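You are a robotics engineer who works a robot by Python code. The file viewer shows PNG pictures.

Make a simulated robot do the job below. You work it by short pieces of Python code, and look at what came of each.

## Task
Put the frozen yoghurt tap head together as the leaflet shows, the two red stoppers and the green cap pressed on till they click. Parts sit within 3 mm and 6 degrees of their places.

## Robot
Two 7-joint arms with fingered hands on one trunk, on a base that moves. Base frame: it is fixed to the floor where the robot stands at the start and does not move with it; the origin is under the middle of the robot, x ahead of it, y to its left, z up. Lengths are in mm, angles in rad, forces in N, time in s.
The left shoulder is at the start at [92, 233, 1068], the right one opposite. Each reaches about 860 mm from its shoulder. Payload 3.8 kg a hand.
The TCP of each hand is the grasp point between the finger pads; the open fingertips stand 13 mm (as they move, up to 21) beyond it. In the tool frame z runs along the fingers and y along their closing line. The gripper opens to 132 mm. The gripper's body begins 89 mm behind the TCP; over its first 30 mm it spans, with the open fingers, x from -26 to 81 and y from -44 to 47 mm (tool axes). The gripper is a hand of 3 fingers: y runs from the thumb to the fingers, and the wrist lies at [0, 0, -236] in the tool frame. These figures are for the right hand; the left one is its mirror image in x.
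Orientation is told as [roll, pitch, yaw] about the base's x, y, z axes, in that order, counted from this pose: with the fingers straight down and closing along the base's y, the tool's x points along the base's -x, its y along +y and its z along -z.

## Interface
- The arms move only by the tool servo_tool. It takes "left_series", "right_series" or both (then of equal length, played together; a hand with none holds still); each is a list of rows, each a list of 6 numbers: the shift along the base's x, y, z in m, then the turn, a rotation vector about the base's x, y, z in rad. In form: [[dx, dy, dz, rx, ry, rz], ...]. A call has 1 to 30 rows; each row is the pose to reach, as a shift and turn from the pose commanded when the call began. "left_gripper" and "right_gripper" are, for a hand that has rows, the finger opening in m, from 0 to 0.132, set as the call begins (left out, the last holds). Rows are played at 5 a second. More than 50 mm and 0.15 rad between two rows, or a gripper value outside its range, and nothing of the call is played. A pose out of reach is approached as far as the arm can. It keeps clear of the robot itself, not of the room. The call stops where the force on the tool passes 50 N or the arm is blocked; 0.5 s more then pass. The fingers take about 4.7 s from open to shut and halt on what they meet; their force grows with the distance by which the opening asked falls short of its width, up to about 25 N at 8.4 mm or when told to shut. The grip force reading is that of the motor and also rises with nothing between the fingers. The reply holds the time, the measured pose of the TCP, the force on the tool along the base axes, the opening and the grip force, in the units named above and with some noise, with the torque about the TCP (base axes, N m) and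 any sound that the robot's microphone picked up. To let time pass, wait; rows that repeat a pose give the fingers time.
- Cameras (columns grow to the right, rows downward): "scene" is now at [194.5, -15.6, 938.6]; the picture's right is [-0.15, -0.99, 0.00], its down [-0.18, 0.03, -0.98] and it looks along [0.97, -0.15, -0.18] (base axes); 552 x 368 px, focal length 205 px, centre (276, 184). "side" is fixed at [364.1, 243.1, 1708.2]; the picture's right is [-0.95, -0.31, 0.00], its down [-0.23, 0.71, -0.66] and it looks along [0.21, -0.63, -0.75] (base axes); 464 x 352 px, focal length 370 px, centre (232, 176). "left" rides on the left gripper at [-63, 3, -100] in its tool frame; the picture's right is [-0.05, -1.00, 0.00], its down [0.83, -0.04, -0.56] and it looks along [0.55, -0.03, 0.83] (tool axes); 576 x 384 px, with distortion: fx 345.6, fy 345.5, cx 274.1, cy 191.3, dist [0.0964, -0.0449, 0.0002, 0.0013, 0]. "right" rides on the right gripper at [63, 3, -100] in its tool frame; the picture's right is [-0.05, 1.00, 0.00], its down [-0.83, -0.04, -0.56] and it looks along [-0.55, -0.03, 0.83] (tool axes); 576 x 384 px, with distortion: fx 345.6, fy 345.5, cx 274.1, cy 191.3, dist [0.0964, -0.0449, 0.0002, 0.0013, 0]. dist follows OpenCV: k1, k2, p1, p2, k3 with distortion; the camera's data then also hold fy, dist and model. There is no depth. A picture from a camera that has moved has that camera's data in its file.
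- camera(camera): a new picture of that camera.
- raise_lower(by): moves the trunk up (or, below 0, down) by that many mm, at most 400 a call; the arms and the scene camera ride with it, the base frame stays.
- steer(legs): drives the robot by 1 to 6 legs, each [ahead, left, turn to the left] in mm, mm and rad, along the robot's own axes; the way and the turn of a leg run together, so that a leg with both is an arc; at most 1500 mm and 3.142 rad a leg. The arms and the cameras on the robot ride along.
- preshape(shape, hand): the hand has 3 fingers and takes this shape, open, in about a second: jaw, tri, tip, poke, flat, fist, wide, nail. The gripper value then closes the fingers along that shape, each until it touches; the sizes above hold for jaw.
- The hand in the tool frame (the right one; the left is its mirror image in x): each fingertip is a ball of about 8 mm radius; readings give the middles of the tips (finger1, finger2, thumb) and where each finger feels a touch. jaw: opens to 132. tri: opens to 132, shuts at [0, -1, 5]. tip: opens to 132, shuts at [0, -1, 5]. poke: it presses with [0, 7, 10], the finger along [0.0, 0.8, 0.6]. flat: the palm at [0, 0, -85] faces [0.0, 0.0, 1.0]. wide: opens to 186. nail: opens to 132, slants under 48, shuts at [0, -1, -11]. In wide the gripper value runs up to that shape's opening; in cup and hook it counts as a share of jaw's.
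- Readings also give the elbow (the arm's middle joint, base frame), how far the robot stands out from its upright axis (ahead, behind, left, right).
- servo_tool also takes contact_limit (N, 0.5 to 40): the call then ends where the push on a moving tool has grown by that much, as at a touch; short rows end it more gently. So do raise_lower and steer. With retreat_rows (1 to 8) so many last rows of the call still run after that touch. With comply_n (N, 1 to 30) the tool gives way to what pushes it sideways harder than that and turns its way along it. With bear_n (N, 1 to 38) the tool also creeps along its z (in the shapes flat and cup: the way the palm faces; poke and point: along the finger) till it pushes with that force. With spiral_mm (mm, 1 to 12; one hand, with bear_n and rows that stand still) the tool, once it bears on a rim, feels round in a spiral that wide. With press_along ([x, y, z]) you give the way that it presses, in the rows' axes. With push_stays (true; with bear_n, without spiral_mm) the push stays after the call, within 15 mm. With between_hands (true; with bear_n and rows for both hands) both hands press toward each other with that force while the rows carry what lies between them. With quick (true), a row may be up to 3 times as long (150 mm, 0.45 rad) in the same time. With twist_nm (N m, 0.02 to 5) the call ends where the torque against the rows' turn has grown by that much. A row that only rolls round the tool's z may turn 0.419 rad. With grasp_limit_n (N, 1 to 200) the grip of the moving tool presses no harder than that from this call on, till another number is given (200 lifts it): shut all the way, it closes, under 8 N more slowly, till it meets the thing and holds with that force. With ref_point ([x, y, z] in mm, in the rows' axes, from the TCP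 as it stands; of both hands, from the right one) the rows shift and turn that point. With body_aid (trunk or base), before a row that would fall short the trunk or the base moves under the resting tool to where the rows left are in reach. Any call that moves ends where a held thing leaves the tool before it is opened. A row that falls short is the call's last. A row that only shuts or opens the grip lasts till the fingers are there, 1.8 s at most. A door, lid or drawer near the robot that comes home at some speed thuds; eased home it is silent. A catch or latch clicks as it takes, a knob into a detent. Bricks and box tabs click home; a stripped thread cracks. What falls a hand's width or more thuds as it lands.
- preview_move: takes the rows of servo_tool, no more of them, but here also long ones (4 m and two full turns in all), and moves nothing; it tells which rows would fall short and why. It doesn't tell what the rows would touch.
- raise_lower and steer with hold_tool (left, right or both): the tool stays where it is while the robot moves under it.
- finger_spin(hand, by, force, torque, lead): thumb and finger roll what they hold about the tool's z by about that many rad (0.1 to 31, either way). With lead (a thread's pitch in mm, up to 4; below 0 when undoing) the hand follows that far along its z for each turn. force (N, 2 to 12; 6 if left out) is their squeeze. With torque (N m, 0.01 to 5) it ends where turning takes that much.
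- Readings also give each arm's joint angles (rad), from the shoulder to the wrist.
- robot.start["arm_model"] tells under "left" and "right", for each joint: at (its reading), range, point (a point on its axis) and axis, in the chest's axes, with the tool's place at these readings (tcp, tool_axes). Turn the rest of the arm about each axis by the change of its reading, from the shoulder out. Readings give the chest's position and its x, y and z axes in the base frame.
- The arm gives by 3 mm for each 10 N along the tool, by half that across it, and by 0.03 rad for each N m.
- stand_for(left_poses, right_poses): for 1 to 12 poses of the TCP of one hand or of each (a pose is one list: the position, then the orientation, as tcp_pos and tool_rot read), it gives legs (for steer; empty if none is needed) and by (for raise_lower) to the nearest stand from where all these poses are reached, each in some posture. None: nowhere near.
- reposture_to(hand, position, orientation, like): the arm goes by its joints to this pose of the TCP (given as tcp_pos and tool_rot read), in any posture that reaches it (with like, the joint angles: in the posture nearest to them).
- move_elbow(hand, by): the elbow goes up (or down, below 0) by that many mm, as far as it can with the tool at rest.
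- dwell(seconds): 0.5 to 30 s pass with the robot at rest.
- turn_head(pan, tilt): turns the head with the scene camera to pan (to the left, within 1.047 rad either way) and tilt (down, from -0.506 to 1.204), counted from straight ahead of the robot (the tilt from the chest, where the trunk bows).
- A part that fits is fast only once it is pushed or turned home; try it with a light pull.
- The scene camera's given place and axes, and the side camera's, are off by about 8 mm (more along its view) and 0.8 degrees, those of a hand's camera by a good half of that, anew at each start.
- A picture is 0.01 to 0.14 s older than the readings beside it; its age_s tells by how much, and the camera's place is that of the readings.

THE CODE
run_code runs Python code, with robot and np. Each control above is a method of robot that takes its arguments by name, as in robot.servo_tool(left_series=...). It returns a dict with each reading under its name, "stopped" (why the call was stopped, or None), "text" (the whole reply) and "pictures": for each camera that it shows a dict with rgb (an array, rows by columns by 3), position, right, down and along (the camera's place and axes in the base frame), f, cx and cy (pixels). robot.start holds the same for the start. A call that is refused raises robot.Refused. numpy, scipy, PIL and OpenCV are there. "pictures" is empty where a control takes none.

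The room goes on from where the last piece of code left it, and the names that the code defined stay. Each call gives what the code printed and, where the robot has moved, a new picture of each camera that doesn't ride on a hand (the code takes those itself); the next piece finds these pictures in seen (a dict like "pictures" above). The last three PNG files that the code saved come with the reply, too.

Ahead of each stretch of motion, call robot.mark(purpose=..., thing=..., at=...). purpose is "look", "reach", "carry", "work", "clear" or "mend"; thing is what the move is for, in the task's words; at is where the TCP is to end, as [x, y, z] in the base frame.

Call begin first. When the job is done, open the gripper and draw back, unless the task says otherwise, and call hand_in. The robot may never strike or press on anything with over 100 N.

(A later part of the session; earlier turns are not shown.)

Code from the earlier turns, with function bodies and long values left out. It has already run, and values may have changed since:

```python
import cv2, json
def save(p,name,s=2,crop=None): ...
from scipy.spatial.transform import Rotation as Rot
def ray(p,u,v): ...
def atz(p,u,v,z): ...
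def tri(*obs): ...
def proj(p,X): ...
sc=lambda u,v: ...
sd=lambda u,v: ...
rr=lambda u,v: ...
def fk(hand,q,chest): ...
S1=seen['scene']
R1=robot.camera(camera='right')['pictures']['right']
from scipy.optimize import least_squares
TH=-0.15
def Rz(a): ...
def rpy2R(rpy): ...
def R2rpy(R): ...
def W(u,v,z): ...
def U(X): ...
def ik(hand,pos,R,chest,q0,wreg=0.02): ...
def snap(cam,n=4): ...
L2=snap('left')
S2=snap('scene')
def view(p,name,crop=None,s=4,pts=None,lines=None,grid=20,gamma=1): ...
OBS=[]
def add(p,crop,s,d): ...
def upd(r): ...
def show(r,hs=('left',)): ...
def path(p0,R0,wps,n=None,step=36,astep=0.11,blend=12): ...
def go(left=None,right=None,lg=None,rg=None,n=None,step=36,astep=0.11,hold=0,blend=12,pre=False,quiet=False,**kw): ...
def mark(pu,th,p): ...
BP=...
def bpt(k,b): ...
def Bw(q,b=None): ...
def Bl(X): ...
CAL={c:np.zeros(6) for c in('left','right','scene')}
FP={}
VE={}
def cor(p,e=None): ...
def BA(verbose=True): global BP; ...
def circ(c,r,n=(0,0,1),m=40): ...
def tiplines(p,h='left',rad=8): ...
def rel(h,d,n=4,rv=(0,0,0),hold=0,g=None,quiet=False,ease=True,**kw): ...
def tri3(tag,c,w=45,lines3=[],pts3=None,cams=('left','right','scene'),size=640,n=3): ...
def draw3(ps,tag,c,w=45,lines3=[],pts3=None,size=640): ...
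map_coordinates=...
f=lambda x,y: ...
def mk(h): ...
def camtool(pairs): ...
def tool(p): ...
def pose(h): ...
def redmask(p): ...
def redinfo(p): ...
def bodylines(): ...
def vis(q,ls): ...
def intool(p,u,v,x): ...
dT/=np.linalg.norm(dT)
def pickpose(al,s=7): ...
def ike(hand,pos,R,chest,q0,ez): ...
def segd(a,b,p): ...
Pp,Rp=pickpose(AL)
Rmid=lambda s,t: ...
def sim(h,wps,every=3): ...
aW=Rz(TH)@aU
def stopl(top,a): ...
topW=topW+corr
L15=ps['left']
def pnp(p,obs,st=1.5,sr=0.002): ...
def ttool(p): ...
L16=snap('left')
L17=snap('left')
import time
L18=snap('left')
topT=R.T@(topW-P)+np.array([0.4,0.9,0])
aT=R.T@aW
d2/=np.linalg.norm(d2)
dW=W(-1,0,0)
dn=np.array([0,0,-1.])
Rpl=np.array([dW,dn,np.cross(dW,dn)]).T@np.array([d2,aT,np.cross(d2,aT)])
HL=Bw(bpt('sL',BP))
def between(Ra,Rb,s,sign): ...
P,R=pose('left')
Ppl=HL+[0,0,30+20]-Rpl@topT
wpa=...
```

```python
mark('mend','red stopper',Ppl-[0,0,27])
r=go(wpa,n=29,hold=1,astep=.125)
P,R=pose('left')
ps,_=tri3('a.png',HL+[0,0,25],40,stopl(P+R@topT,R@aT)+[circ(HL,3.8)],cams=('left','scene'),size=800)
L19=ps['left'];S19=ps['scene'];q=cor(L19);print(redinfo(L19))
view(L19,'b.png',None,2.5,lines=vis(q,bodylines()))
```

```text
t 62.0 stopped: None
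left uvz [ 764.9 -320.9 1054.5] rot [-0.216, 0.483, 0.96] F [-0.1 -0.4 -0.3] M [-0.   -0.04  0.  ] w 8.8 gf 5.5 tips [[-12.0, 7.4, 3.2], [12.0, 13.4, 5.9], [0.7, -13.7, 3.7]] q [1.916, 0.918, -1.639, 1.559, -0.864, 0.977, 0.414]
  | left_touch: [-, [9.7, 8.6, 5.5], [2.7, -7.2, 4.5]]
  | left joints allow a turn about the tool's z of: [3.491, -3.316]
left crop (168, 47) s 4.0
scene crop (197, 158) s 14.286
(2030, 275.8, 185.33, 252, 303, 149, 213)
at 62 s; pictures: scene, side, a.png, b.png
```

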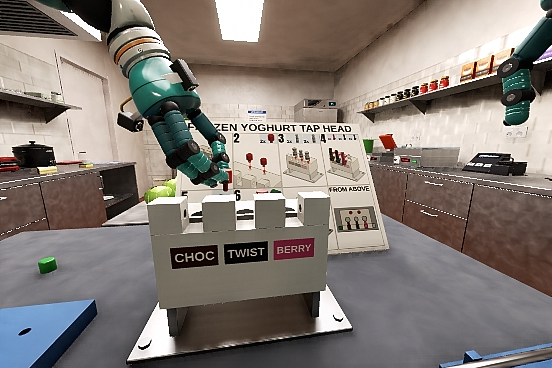

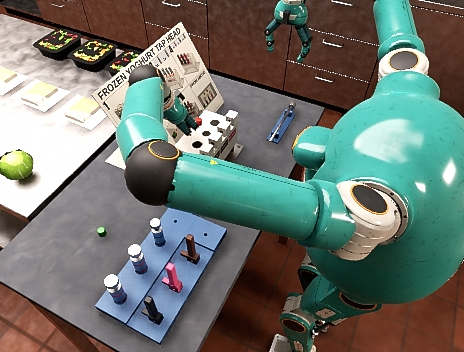

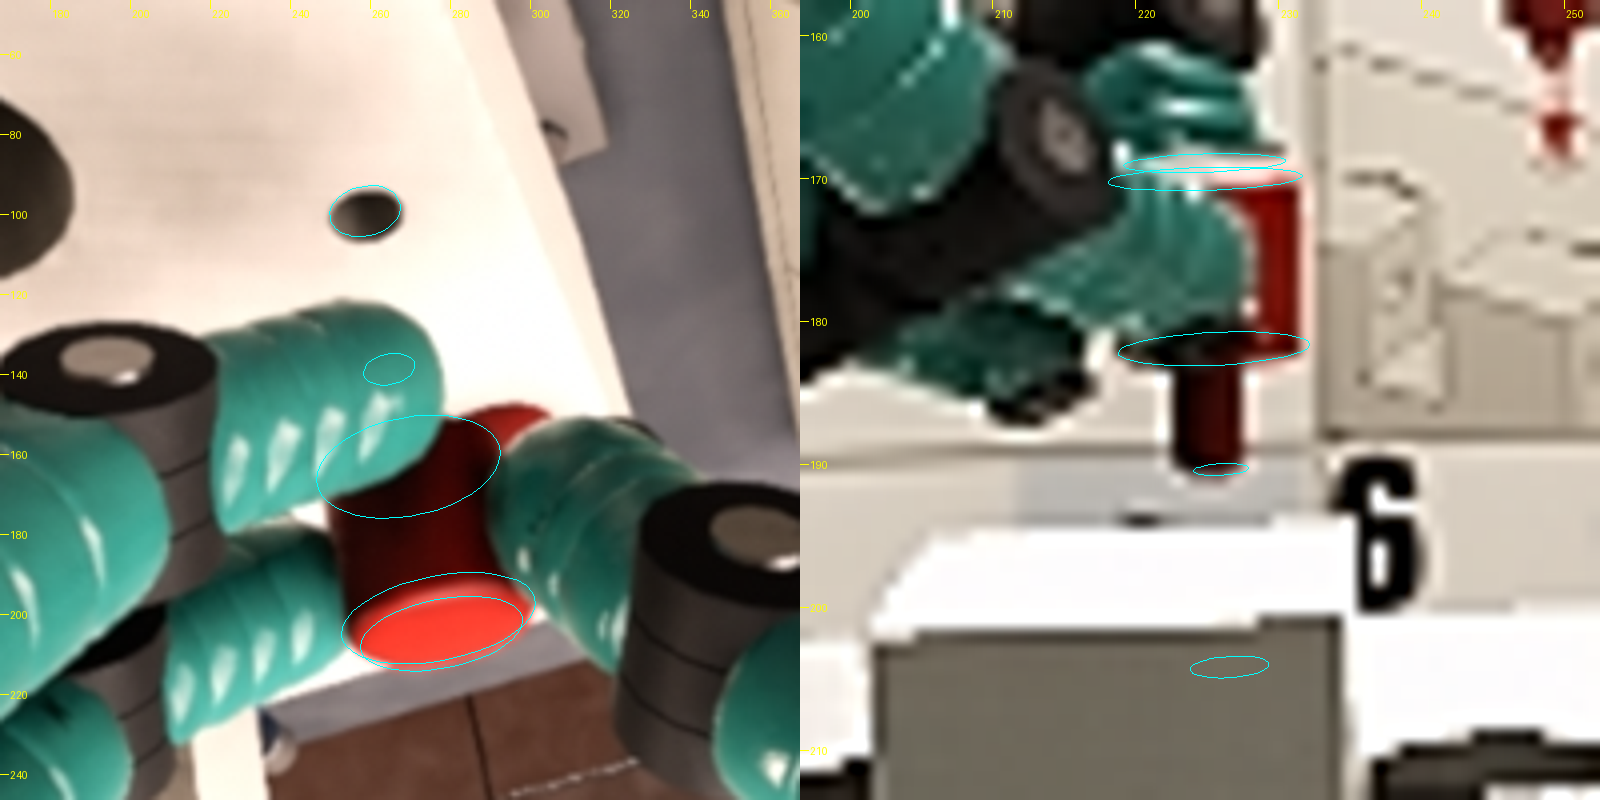

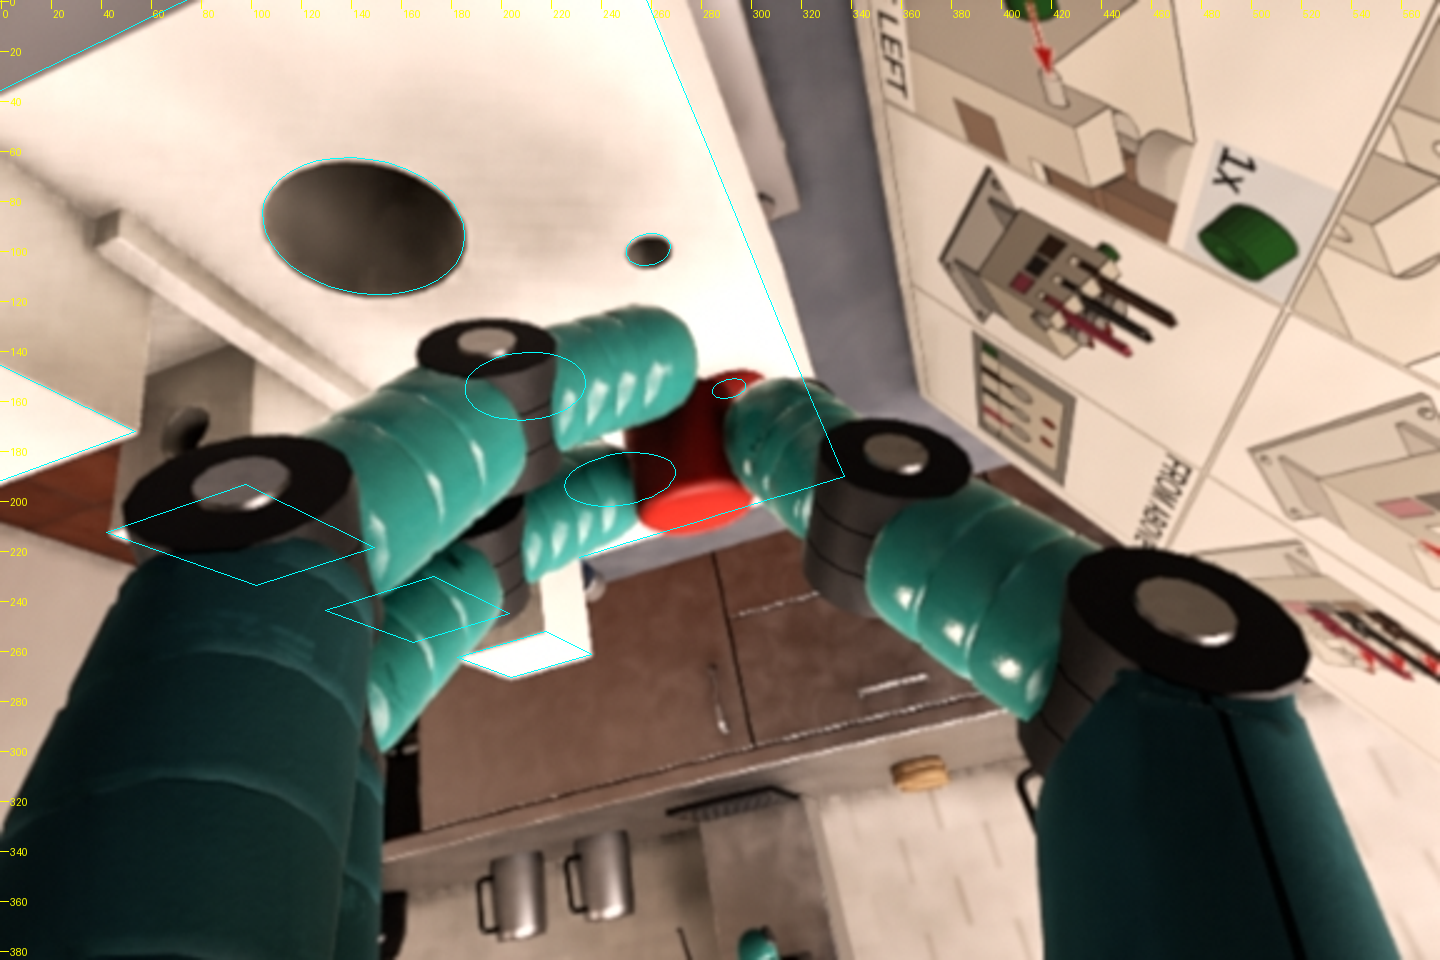

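```python
def track(ref,p,extra=[]):
    ob=[(Bw(bpt(k,BP)) if bpt(k,BP) is not None else FP[k]) for pp,k,o in OBS if pp is ref]+extra
    X=np.array(ob);u0=proj(cor(ref),X).astype(np.float32);u1=proj(cor(p,CAL[p['cam']]),X).astype(np.float32)
    g0=cv2.cvtColor(ref['rgb'],cv2.COLOR_RGB2GRAY);g1=cv2.cvtColor(p['rgb'],cv2.COLOR_RGB2GRAY);obs=[]
    for x,a,b in zip(X,u0,u1):
        t=cv2.resize(cv2.getRectSubPix(g0,(11,11),(float(a[0]),float(a[1]))),None,fx=5,fy=5,interpolation=cv2.INTER_CUBIC)
        s=cv2.resize(cv2.getRectSubPix(g1,(19,19),(float(b[0]),float(b[1]))),None,fx=5,fy=5,interpolation=cv2.INTER_CUBIC)
        m=cv2.matchTemplate(s,t,cv2.TM_CCOEFF_NORMED);_,mx,_,lc=cv2.minMaxLoc(m)
        if mx>.93: obs.append((x,b+(np.array(lc)-20)/5))
    e,rs=pnp(p,obs);ok=np.abs(rs.reshape(-1,2)).max(1)<.9;e,rs=pnp(p,[o for o,k in zip(obs,ok) if k]);print('track',ok.sum(),e.round(4),rs.std().round(2))
def edgefit(p,lines,st=1.5,sr=0.0015,verbose=True):
    a=p['rgb'].astype(float);g=cv2.GaussianBlur(a.mean(2),(0,0),.6)
    bad=((a[...,1]>a[...,0]+12)&(a[...,1]>=a[...,2]-25)).astype(np.uint8);bad=cv2.dilate(bad,np.ones((11,11)))
    X=[];T=[]
    for l in lines:
        for A,B in zip(l[:-1],l[1:]):
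            n=max(1,int(np.linalg.norm(B-A)/2.5))
            for s in(np.arange(n)+.5)/n: X.append(A+(B-A)*s);T.append((B-A)/np.linalg.norm(B-A+1e-9))
    X=np.array(X);T=np.array(T);e=np.zeros(6)
    for rng in(7,4,2.5):
        q=cor(p,CAL[p['cam']]+e);dd=(X-q['position']);ok=(dd@q['along'])>.7*np.linalg.norm(dd,axis=1)
        u=proj(q,X);t=proj(q,X+T*.1)-u;t/=np.linalg.norm(t,axis=1)[:,None]+1e-12;nn=np.c_[-t[:,1],t[:,0]]
        ok&=(u[:,0]>8)&(u[:,0]<g.shape[1]-8)&(u[:,1]>8)&(u[:,1]<g.shape[0]-8);ok[ok]&=bad[u[ok,1].astype(int),u[ok,0].astype(int)]==0
        s=np.arange(-rng,rng+.01,.1);pts=u[ok,None]+nn[ok,None]*s[None,:,None];v=map_coordinates(g,[pts[...,1],pts[...,0]],order=3);gr=np.abs(np.gradient(v,axis=1))*10
        j=gr.argmax(1);k=(gr.max(1)>14)&(j>0)&(j<len(s)-1);tg=pts[np.arange(len(j)),j][k];Xo=X[ok][k];no=nn[ok][k]
        f=lambda e:np.r_[((proj(cor(p,CAL[p['cam']]+e),Xo)-tg)*no).sum(1)/.6,2*e/np.r_[[st]*3,[sr]*3]]
        sol=least_squares(f,e,loss='soft_l1',x_scale='jac');e=sol.x
    VE[id(p)]=e
    if verbose: print('edgefit',k.sum(),e.round(4),'med',np.median(np.abs(sol.fun[:-6]*.6)).round(2),'shift uvz',U(ttool(p)[0]-tool(p)[0]).round(2) if p['cam']!='scene' else '')
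KEEP=[]
_snap=snap
def snap(cam,n=3):
    p=_snap(cam,n);KEEP.append(p);VE.pop(id(p),None);return p
KEEP+=[L19,S19,L15]
track(S2,S19);edgefit(L19,bodylines())
P,R=ttool(L19)
ql,qs=cor(L19),cor(S19)
tp_,er=tri((ql,168+441/4-.5,47+629/4-.5),(qs,197+(1203-800)/14.286-.5,158+165/14.286-.5));print('top',U(tp_-HL),er)
o,d=ray(qs,197+(1208-800)/14.286-.5,158+470/14.286-.5);o=U(o-HL);d=U(d);print('tip',o+d*(U(tp_-HL)[0]-o[0])/d[0])
print('model top',U(P+R@topT-HL),'tip',U(P+R@(topT+30*aT)-HL))
draw3(ps,'a.png',HL+[0,0,25],40,stopl(P+R@topT,R@aT)+[circ(HL,3.8)]+bodylines()[5:9],size=800)
```

```text
track 16 [ 0.0125 -0.0121  0.2101 -0.0001 -0.0002 -0.0002] 0.18
edgefit 131 [-0.0642 -0.2464 -0.253   0.0016 -0.0001 -0.0001] med 0.23 shift uvz [ 0.11  0.42 -0.28]
top [-0.77068611  0.30616553 49.70919161] [0.3, 0.3]
tip [-0.77068611  1.09013823 20.18556481]
model top [-0.86147366  0.36029642 49.94881564] tip [-0.77046305  0.27562838 19.94907317]
left crop (168, 48) s 4.0
scene crop (197, 158) s 14.286
at 62 s; pictures: a.png
```

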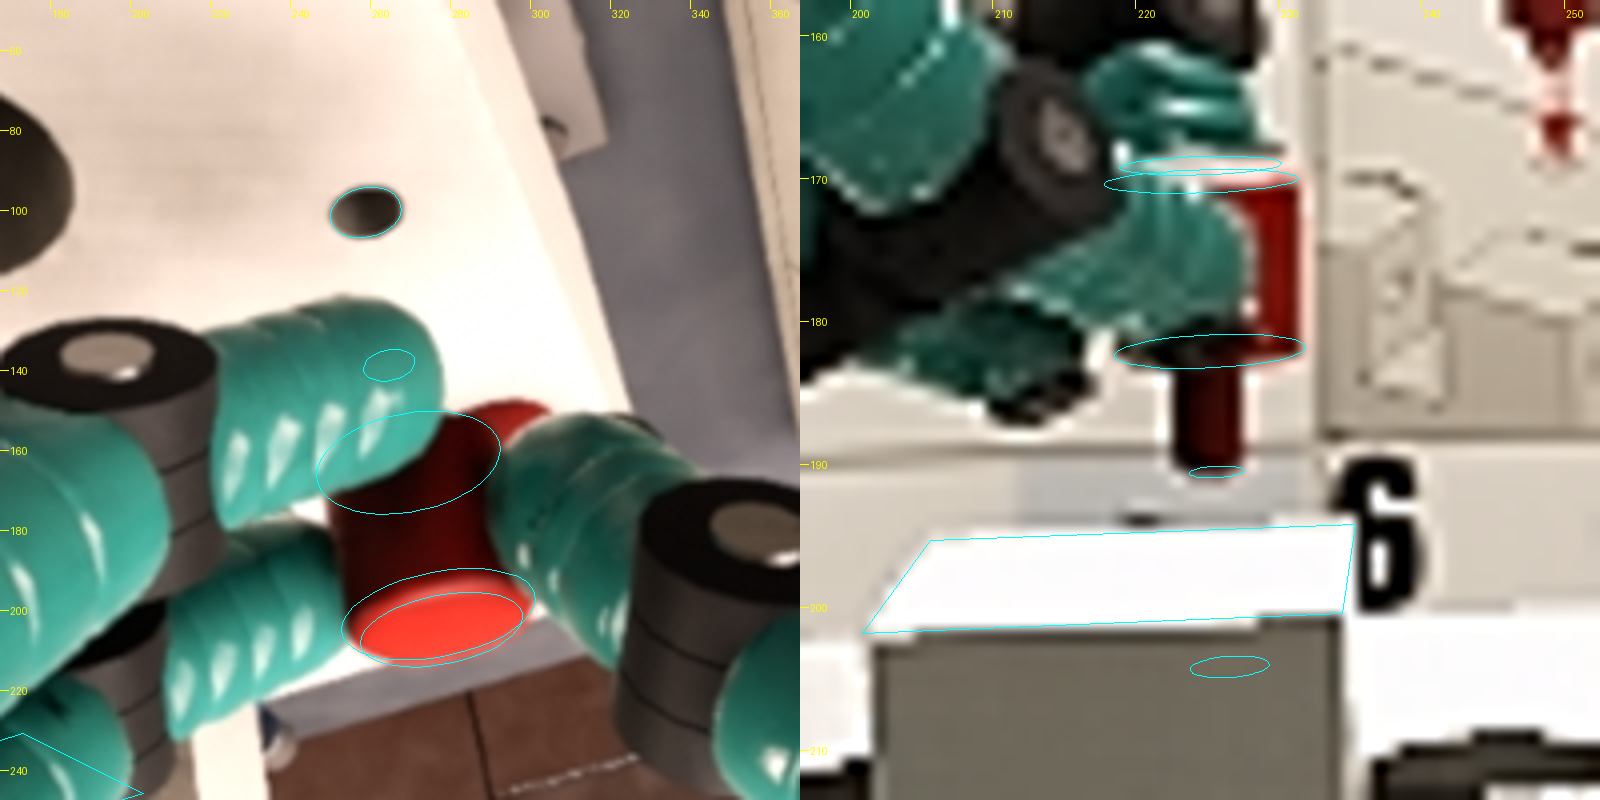

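```python
tipT=R.T@(HL+W(-0.65,0.95,20.1)-P)
r=rel('left',W(0.65,-0.95,-17),n=4,hold=1)
L20=snap('left');edgefit(L20,bodylines());P,R=ttool(L20);print('tip',U(P+R@tipT-HL),redinfo(L20))
view(L20,'a.png',None,2.5,lines=vis(cor(L20),bodylines()+stopl(P+R@topT,R@aT)))
```

```text
t 63.2 stopped: None
left uvz [ 766.7 -322.2 1037.4] rot [-0.218, 0.481, 0.96] F [-0.3 -0.1  0.2] M [-0.    0.02  0.  ] w 8.8 gf 5.9 tips [[-12.0, 7.4, 3.2], [12.0, 13.4, 5.9], [0.7, -13.7, 3.7]] q [1.89, 0.906, -1.649, 1.56, -0.88, 0.949, 0.41]
  | left_touch: [-, [9.7, 9.2, 6.3], [2.6, -6.9, 5.9]]
  | left joints allow a turn about the tool's z of: [3.491, -3.316]
edgefit 122 [-0.1642  0.5748  0.8082  0.0006  0.0004 -0.0001] med 0.27 shift uvz [-0.41 -0.86  0.05]
tip [ 0.80596242 -0.0425806   3.53389491] (2235, 278.21, 190.59, 251, 314, 153, 218)
at 63 s; pictures: scene, side, a.png
```

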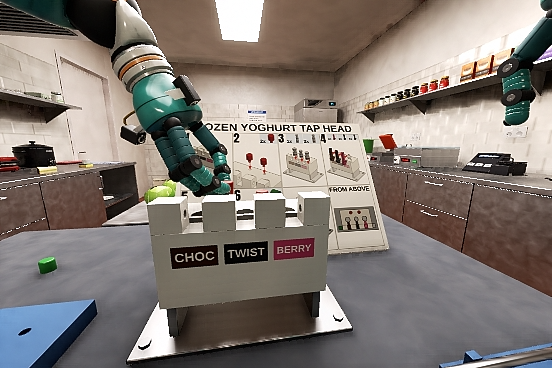

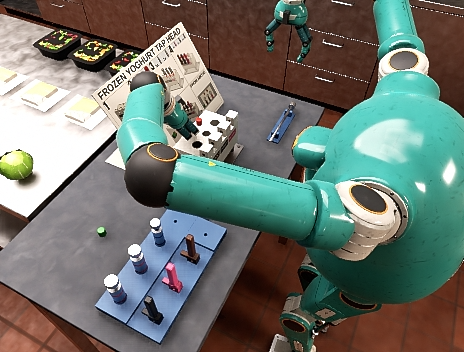

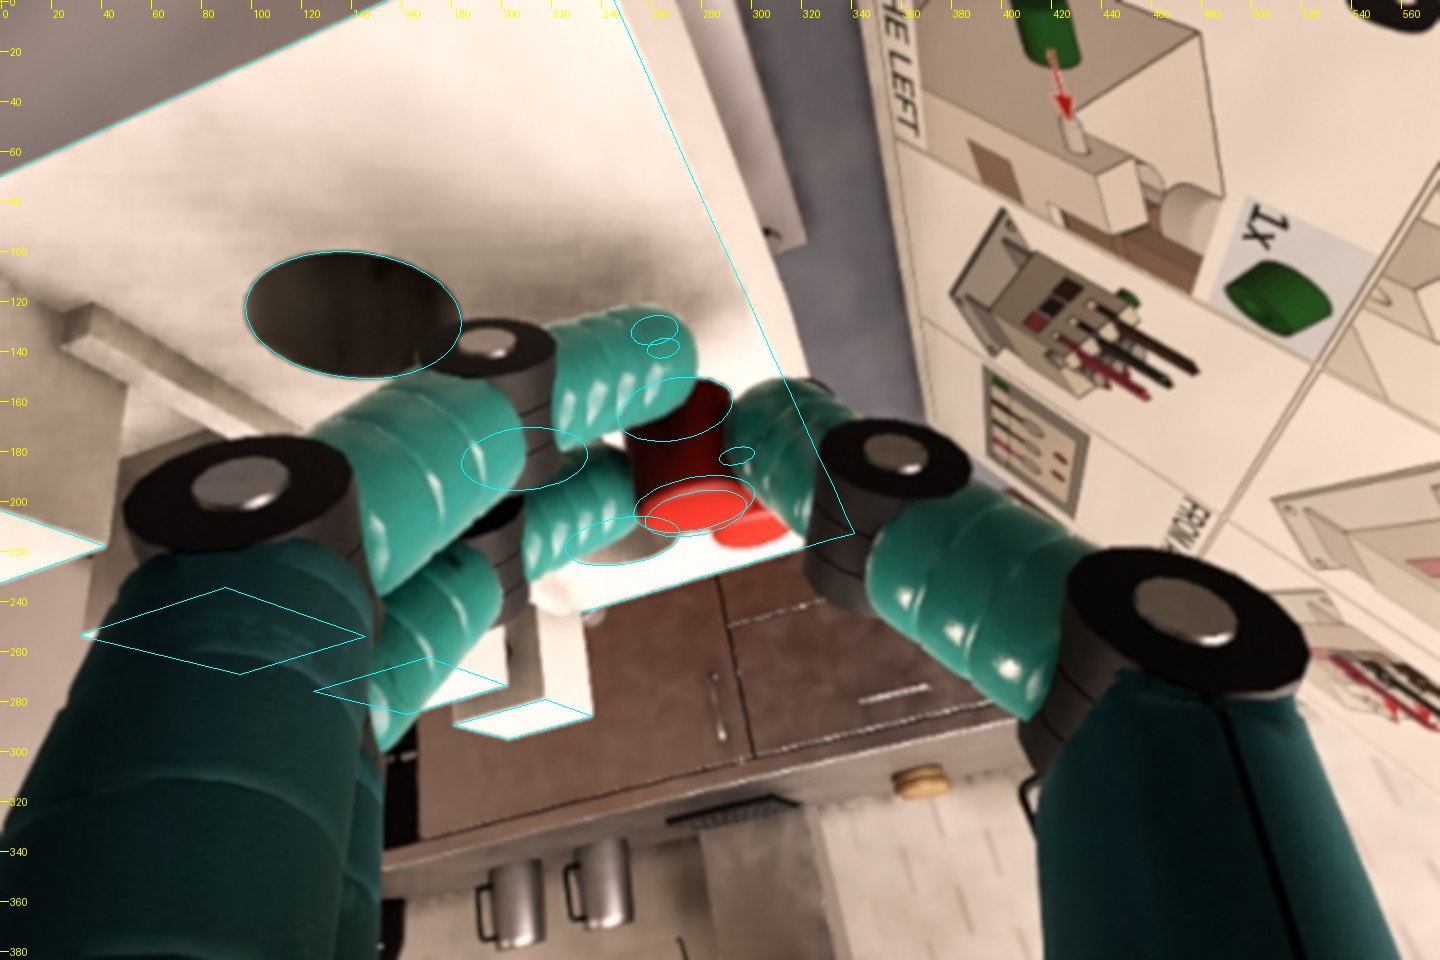

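```python
d=W(-0.7,0,0)
rows=[[d[0]/1000,d[1]/1000,-z/1000,0,0,0] for z in(1.5,3,4.5,6,7.5,8.5,9.5)]
r=upd(robot.servo_tool(left_series=rows,contact_limit=2));show(r)
L21=snap('left');edgefit(L21,bodylines());P,R=ttool(L21);print('tip',U(P+R@tipT-HL),redinfo(L21))
view(L21,'a.png',(170,90,390,270),5.5,lines=vis(cor(L21),bodylines()+stopl(P+R@topT,R@aT)))
ps,_=tri3('b.png',HL+[0,0,15],40,stopl(P+R@topT,R@aT),cams=('right','scene'),size=700)
```

```text
t 65.3 stopped: stopped in row 7 (left hand): the force on the tool changed by as much as was asked; the commanded pose now lies on the row's line, as far along as the tool got
left uvz [ 766.7 -321.3 1029.9] rot [-0.218, 0.481, 0.96] F [-0.   0.1  0.1] M [ 0.    0.   -0.03] w 8.7 gf 5.6 tips [[-11.3, 7.2, 2.9], [12.0, 13.4, 5.9], [0.7, -13.7, 3.7]] q [1.897, 0.906, -1.676, 1.574, -0.874, 0.922, 0.405]
  | left_touch: [[-16.3, 4.8, 12.0], [10.1, 9.0, 6.2], [3.0, -7.2, 5.1]]
  | left joints allow a turn about the tool's z of: [3.491, -3.316]
  | stopped in row 7 (left hand): the force on the tool changed by as much as was asked; the commanded pose now lies on the row's line, as far along as the tool got
edgefit 143 [-0.3446 -0.2671  0.5314  0.0002  0.      0.0002] med 0.25 shift uvz [-0.34 -0.24 -0.56]
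tip [-0.48790441  0.29150841 -4.88338911] (2563, 283.79, 196.84, 252, 321, 153, 232)
right crop (131, 356) s 9.722
scene crop (198, 165) s 12.5
at 65 s; pictures: scene, side, a.png, b.png
```

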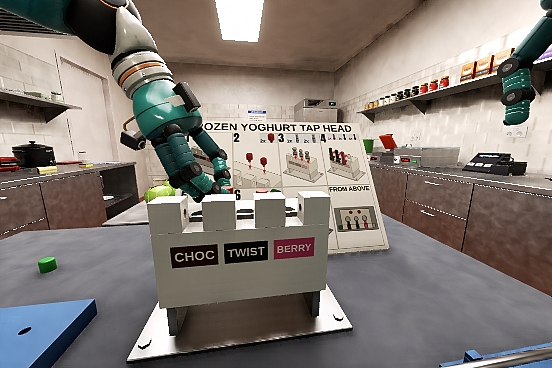

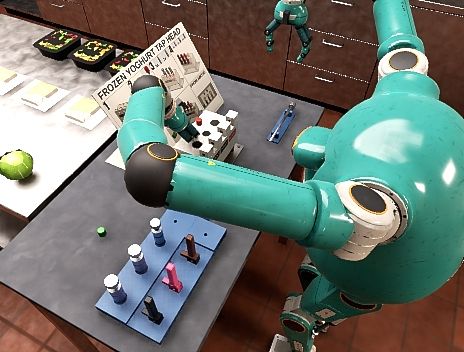

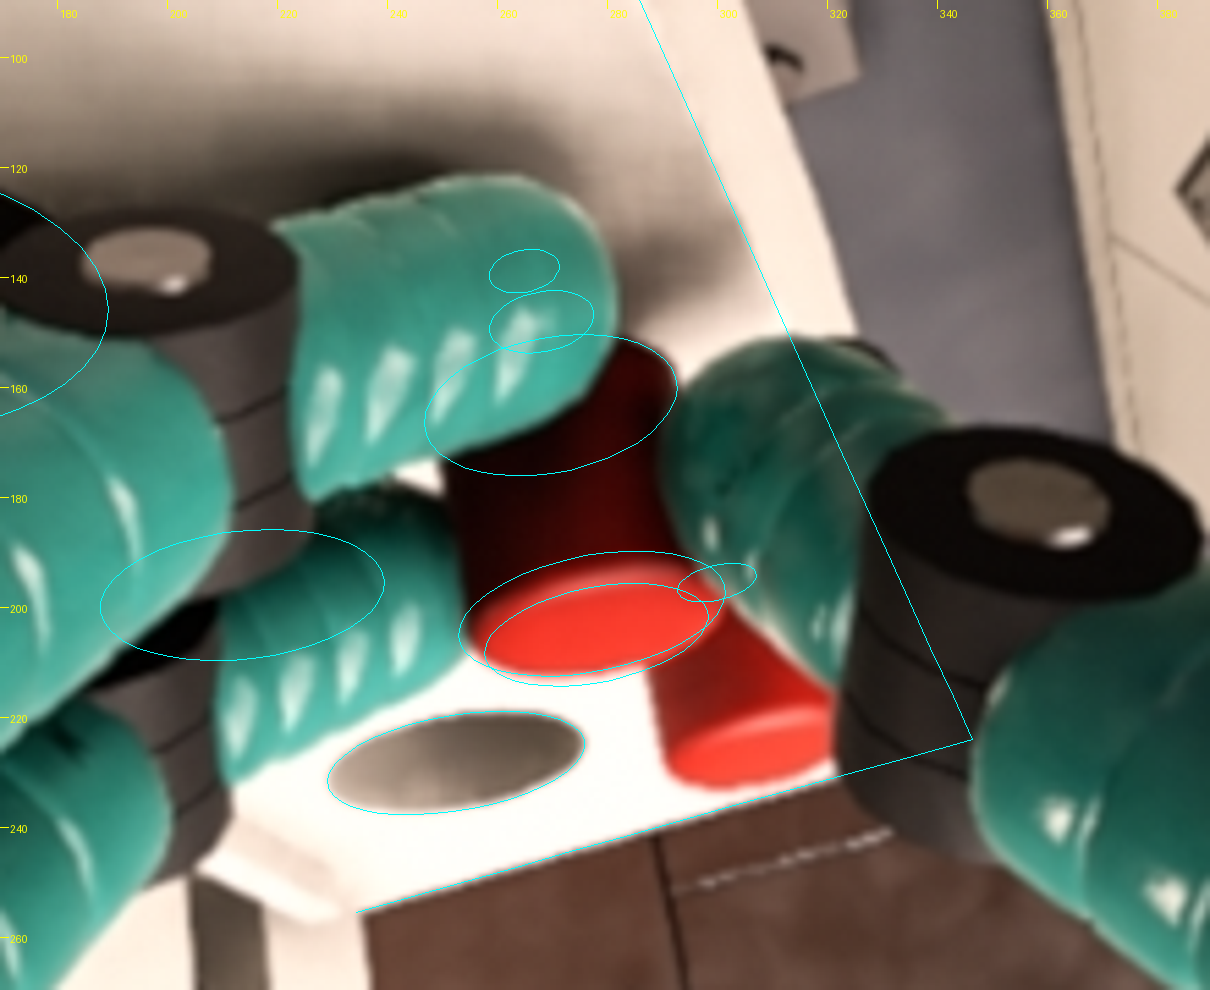

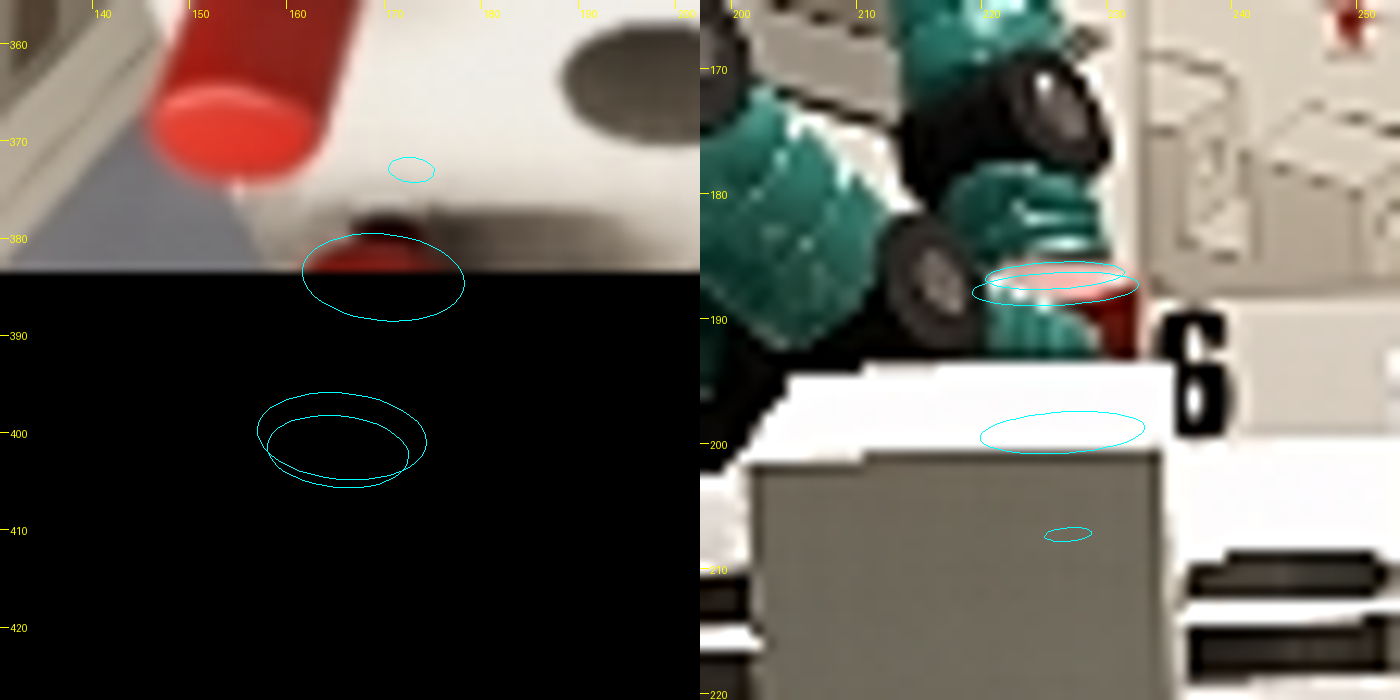

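```python
rows=[[0,0,z/1000,0,0,0] for z in(0.4,2,4,5)]
r=upd(robot.servo_tool(left_series=rows,left_gripper=0.024));show(r)
L22=snap('left');edgefit(L22,bodylines());P,R=ttool(L22)
view(L22,'a.png',(170,90,390,270),5.5,lines=vis(cor(L22),stopl(HL+[0,0,18],dn)[:3]))
```

```text
t 67.5 stopped: None
left uvz [ 767.  -321.8 1033.8] rot [-0.217, 0.482, 0.96] F [ 0.6 -0.3  1.7] M [-0.02  0.01  0.01] w 23.2 gf 0.0 tips [[-12.0, 22.6, 6.6], [12.0, 19.7, 5.7], [-0.3, -21.3, 3.5]] q [1.904, 0.908, -1.67, 1.569, -0.867, 0.934, 0.405]
  | left_touch: [[-16.2, 23.7, 14.8], -, -]
  | left joints allow a turn about the tool's z of: [3.491, -3.316]
edgefit 132 [ 0.3083  0.2547  0.9678  0.0009  0.0002 -0.0003] med 0.26 shift uvz [ 0.08 -1.   -0.26]
at 67 s; pictures: scene, side, a.png
```

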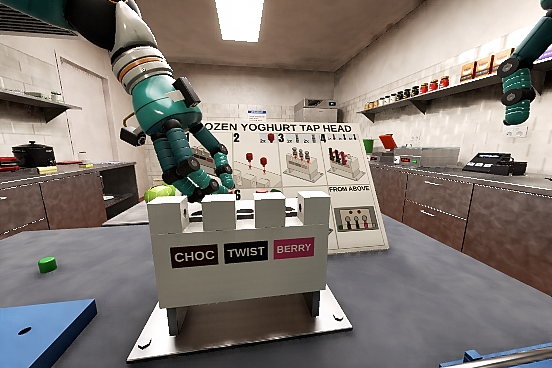

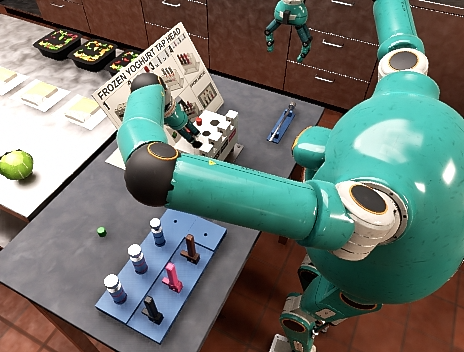

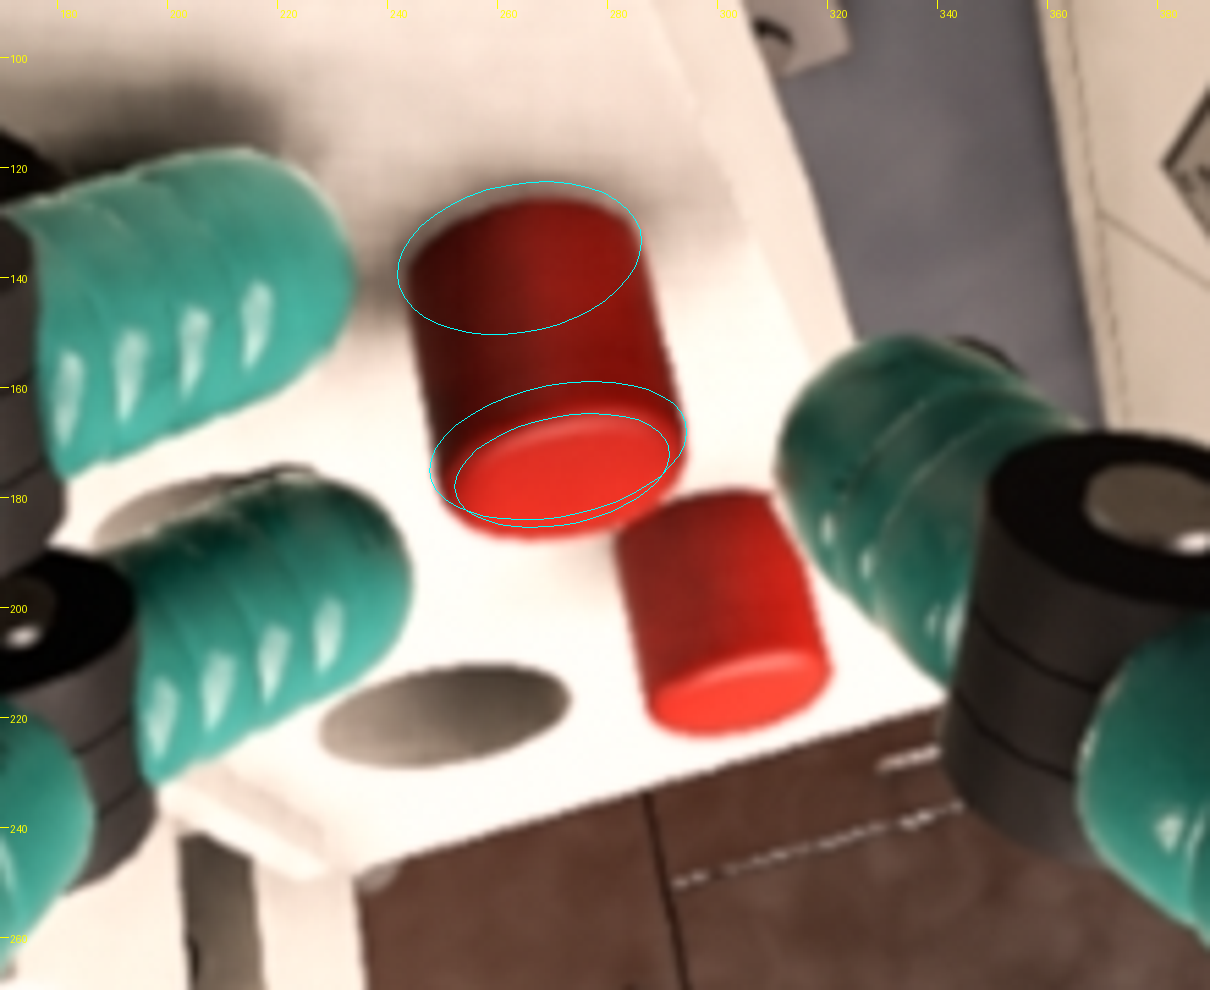

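```python
RS2=rpy2R([0,0,TH+1.16]);g=HL+[0,0,17.2]-RS2@np.array([-0.5,2.4,0])
def goto(h,p,wps,**kw):
    # waypoints in the body-true frame, measured by picture p
    d=tool(p)[0]-ttool(p)[0]
    return go(**{h:[(w[0]+d,w[1]) for w in wps]},**kw)
mark('work','red stopper',g-[0,0,2])
r=goto('left',L22,[((P+g)/2+[0,0,3],between(R,RS2,.5,0)),(g,RS2)],n=7,hold=1)
L23=snap('left');edgefit(L23,bodylines());P,R=ttool(L23);print(R.T@(HL-P))
view(L23,'a.png',None,2.5,lines=vis(cor(L23),bodylines()+stopl(HL+[0,0,19],dn)[:3]))
```

```text
t 69.2 stopped: None
left uvz [ 764.5 -331.3 1027.9] rot [0.004, -0.003, 1.012] F [-0.3 -0.2  0.6] M [0.   0.   0.01] w 22.5 gf 0.0 tips [[-11.7, 20.7, 4.6], [12.0, 19.7, 5.7], [-0.3, -21.3, 3.5]] q [2.119, 0.564, -1.838, 1.34, -0.988, 1.272, 0.613]
  | left joints allow a turn about the tool's z of: [3.665, -2.793]
edgefit 135 [ 1.4303 -0.8209  0.1603  0.0006 -0.0003 -0.0001] med 0.21 shift uvz [ 1.53  0.13 -0.63]
[-1.02773383  2.13474462 16.71796264]
at 69 s; pictures: scene, side, a.png
```

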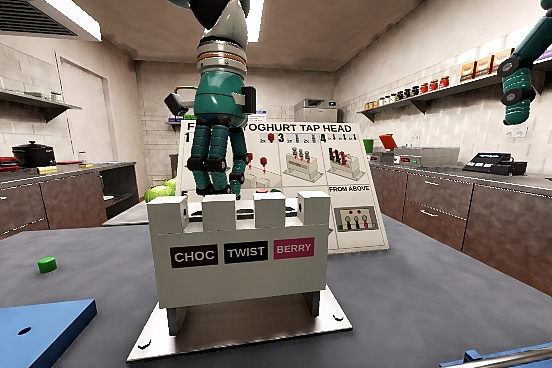

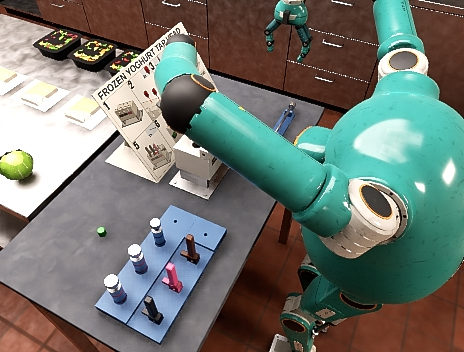

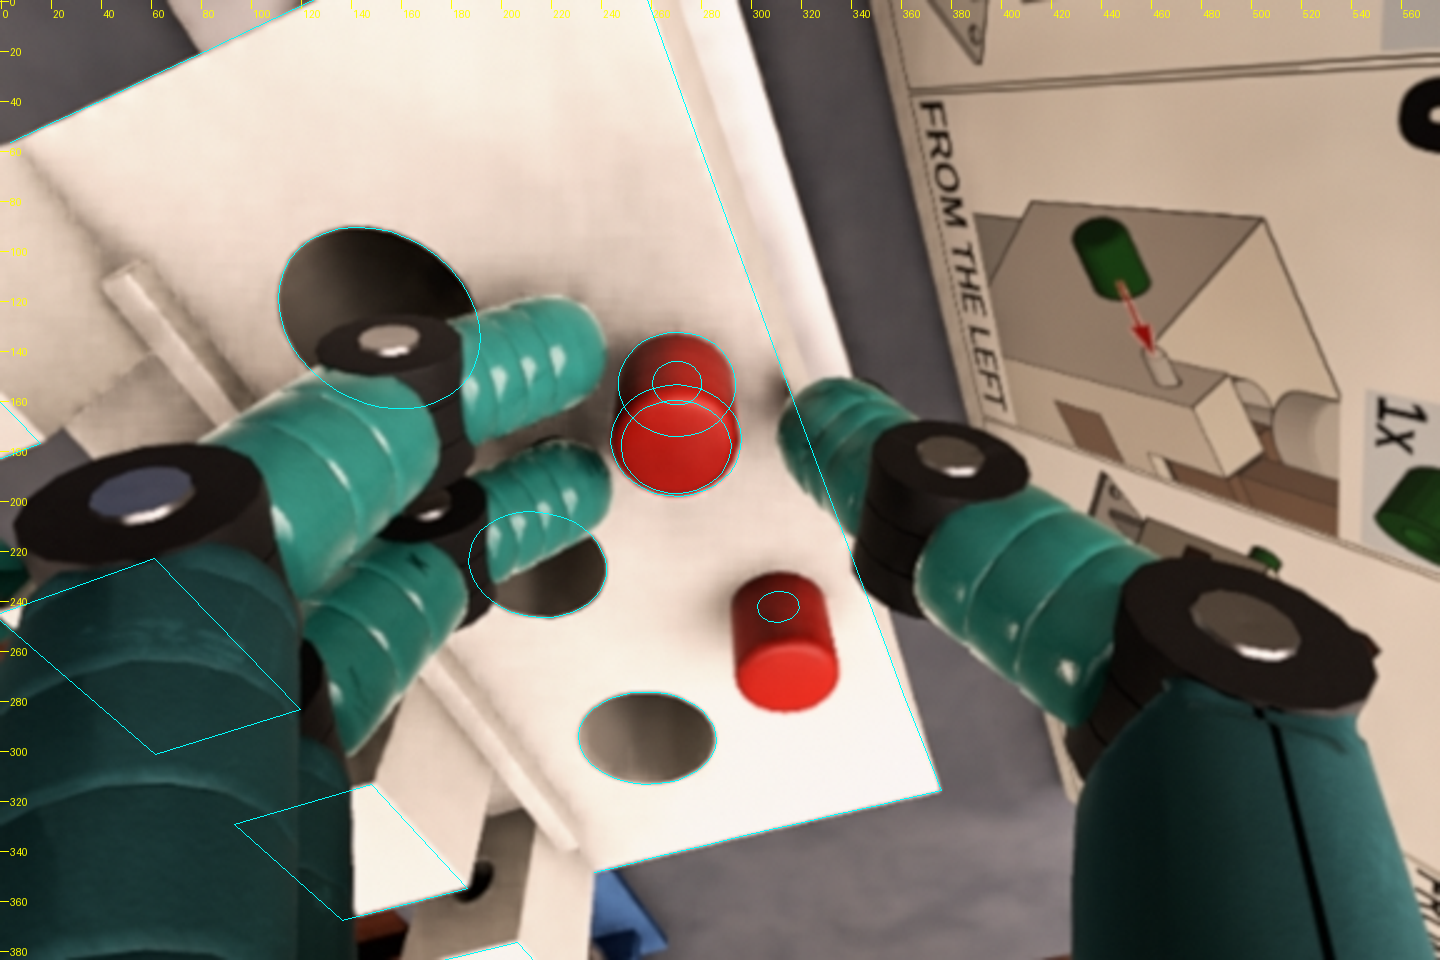

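```python
r=rel('left',R@np.array([-0.6,0,-0.6]),n=1,g=0,hold=3,grasp_limit_n=12)
r=rel('left',[0,0,-8],n=6,ease=False,contact_limit=20)
```

```text
t 71.0 stopped: None
left uvz [ 764.5 -330.3 1028.3] rot [0.003, -0.001, 1.012] F [ 0.5 -0.2 -0.3] M [-0.01 -0.01  0.  ] w 6.4 gf 8.2 tips [[-11.9, 13.4, 5.3], [11.9, 12.3, 6.7], [0.5, -12.6, 3.8]] q [2.119, 0.567, -1.838, 1.344, -0.988, 1.271, 0.613]
  | left_mean force: [0.39, -0.79, -0.16]
  | left_touch: [[-6.6, 9.2, 6.1], [6.6, 7.7, 5.7], [-0.1, -5.6, 5.2]]
  | right_mean force: [-0.02, -0.23, -0.16]
  | left joints allow a turn about the tool's z of: [3.665, -2.793]
t 72.5 stopped: None
left uvz [ 766.  -331.2 1023.9] rot [-0.002, 0.002, 1.013] F [ 2.1 -0.5  8.3] M [0.02 0.03 0.  ] w 7.1 gf 11.8 tips [[-11.9, 12.2, 5.1], [11.7, 11.0, 5.8], [0.5, -12.6, 3.8]] q [2.114, 0.565, -1.84, 1.347, -0.993, 1.262, 0.614]
  | left_touch: [[-6.6, 9.1, 5.3], [6.9, 7.1, 5.5], [-0.3, -5.8, 4.4]]
  | left joints allow a turn about the tool's z of: [3.665, -2.793]
  | heard: snap
at 72 s; pictures: scene, side
```

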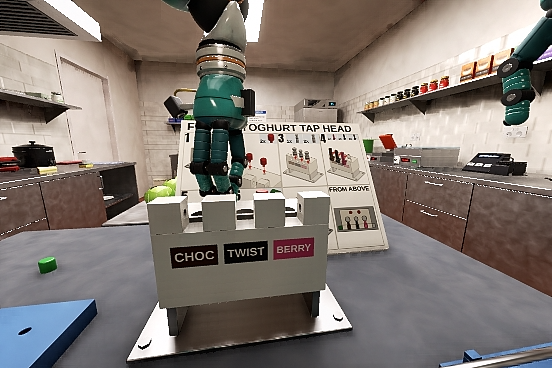

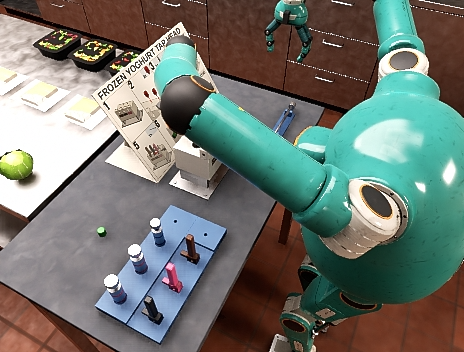

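```python
r=rel('left',[0,0,7.5],n=4,ease=False,hold=2)
view(R1,'a.png',(240,190,430,350),7);view(L2,'b.png',(0,0,200,150),7);view(S1,'c.png',(215,175,335,255),11,grid=10)
```

```text
t 73.7 stopped: None
left uvz [ 765.3 -330.7 1025.2] rot [0.002, 0.001, 1.013] F [0.3 0.2 0.2] M [ 0.   -0.01 -0.01] w 6.6 gf 8.1 tips [[-11.4, 13.3, 5.3], [12.2, 11.8, 5.8], [0.5, -12.6, 3.8]] q [2.115, 0.564, -1.836, 1.342, -0.991, 1.271, 0.613]
  | left_mean force: [0.62, -1.15, 0.05]
  | left_touch: [[-6.7, 8.8, 4.8], [7.4, 8.2, 6.3], [0.1, -5.4, 4.0]]
  | right_mean force: [0.23, 0.03, -0.48]
  | left joints allow a turn about the tool's z of: [3.665, -2.793]
at 74 s; pictures: scene, side, a.png, b.png, c.png
```

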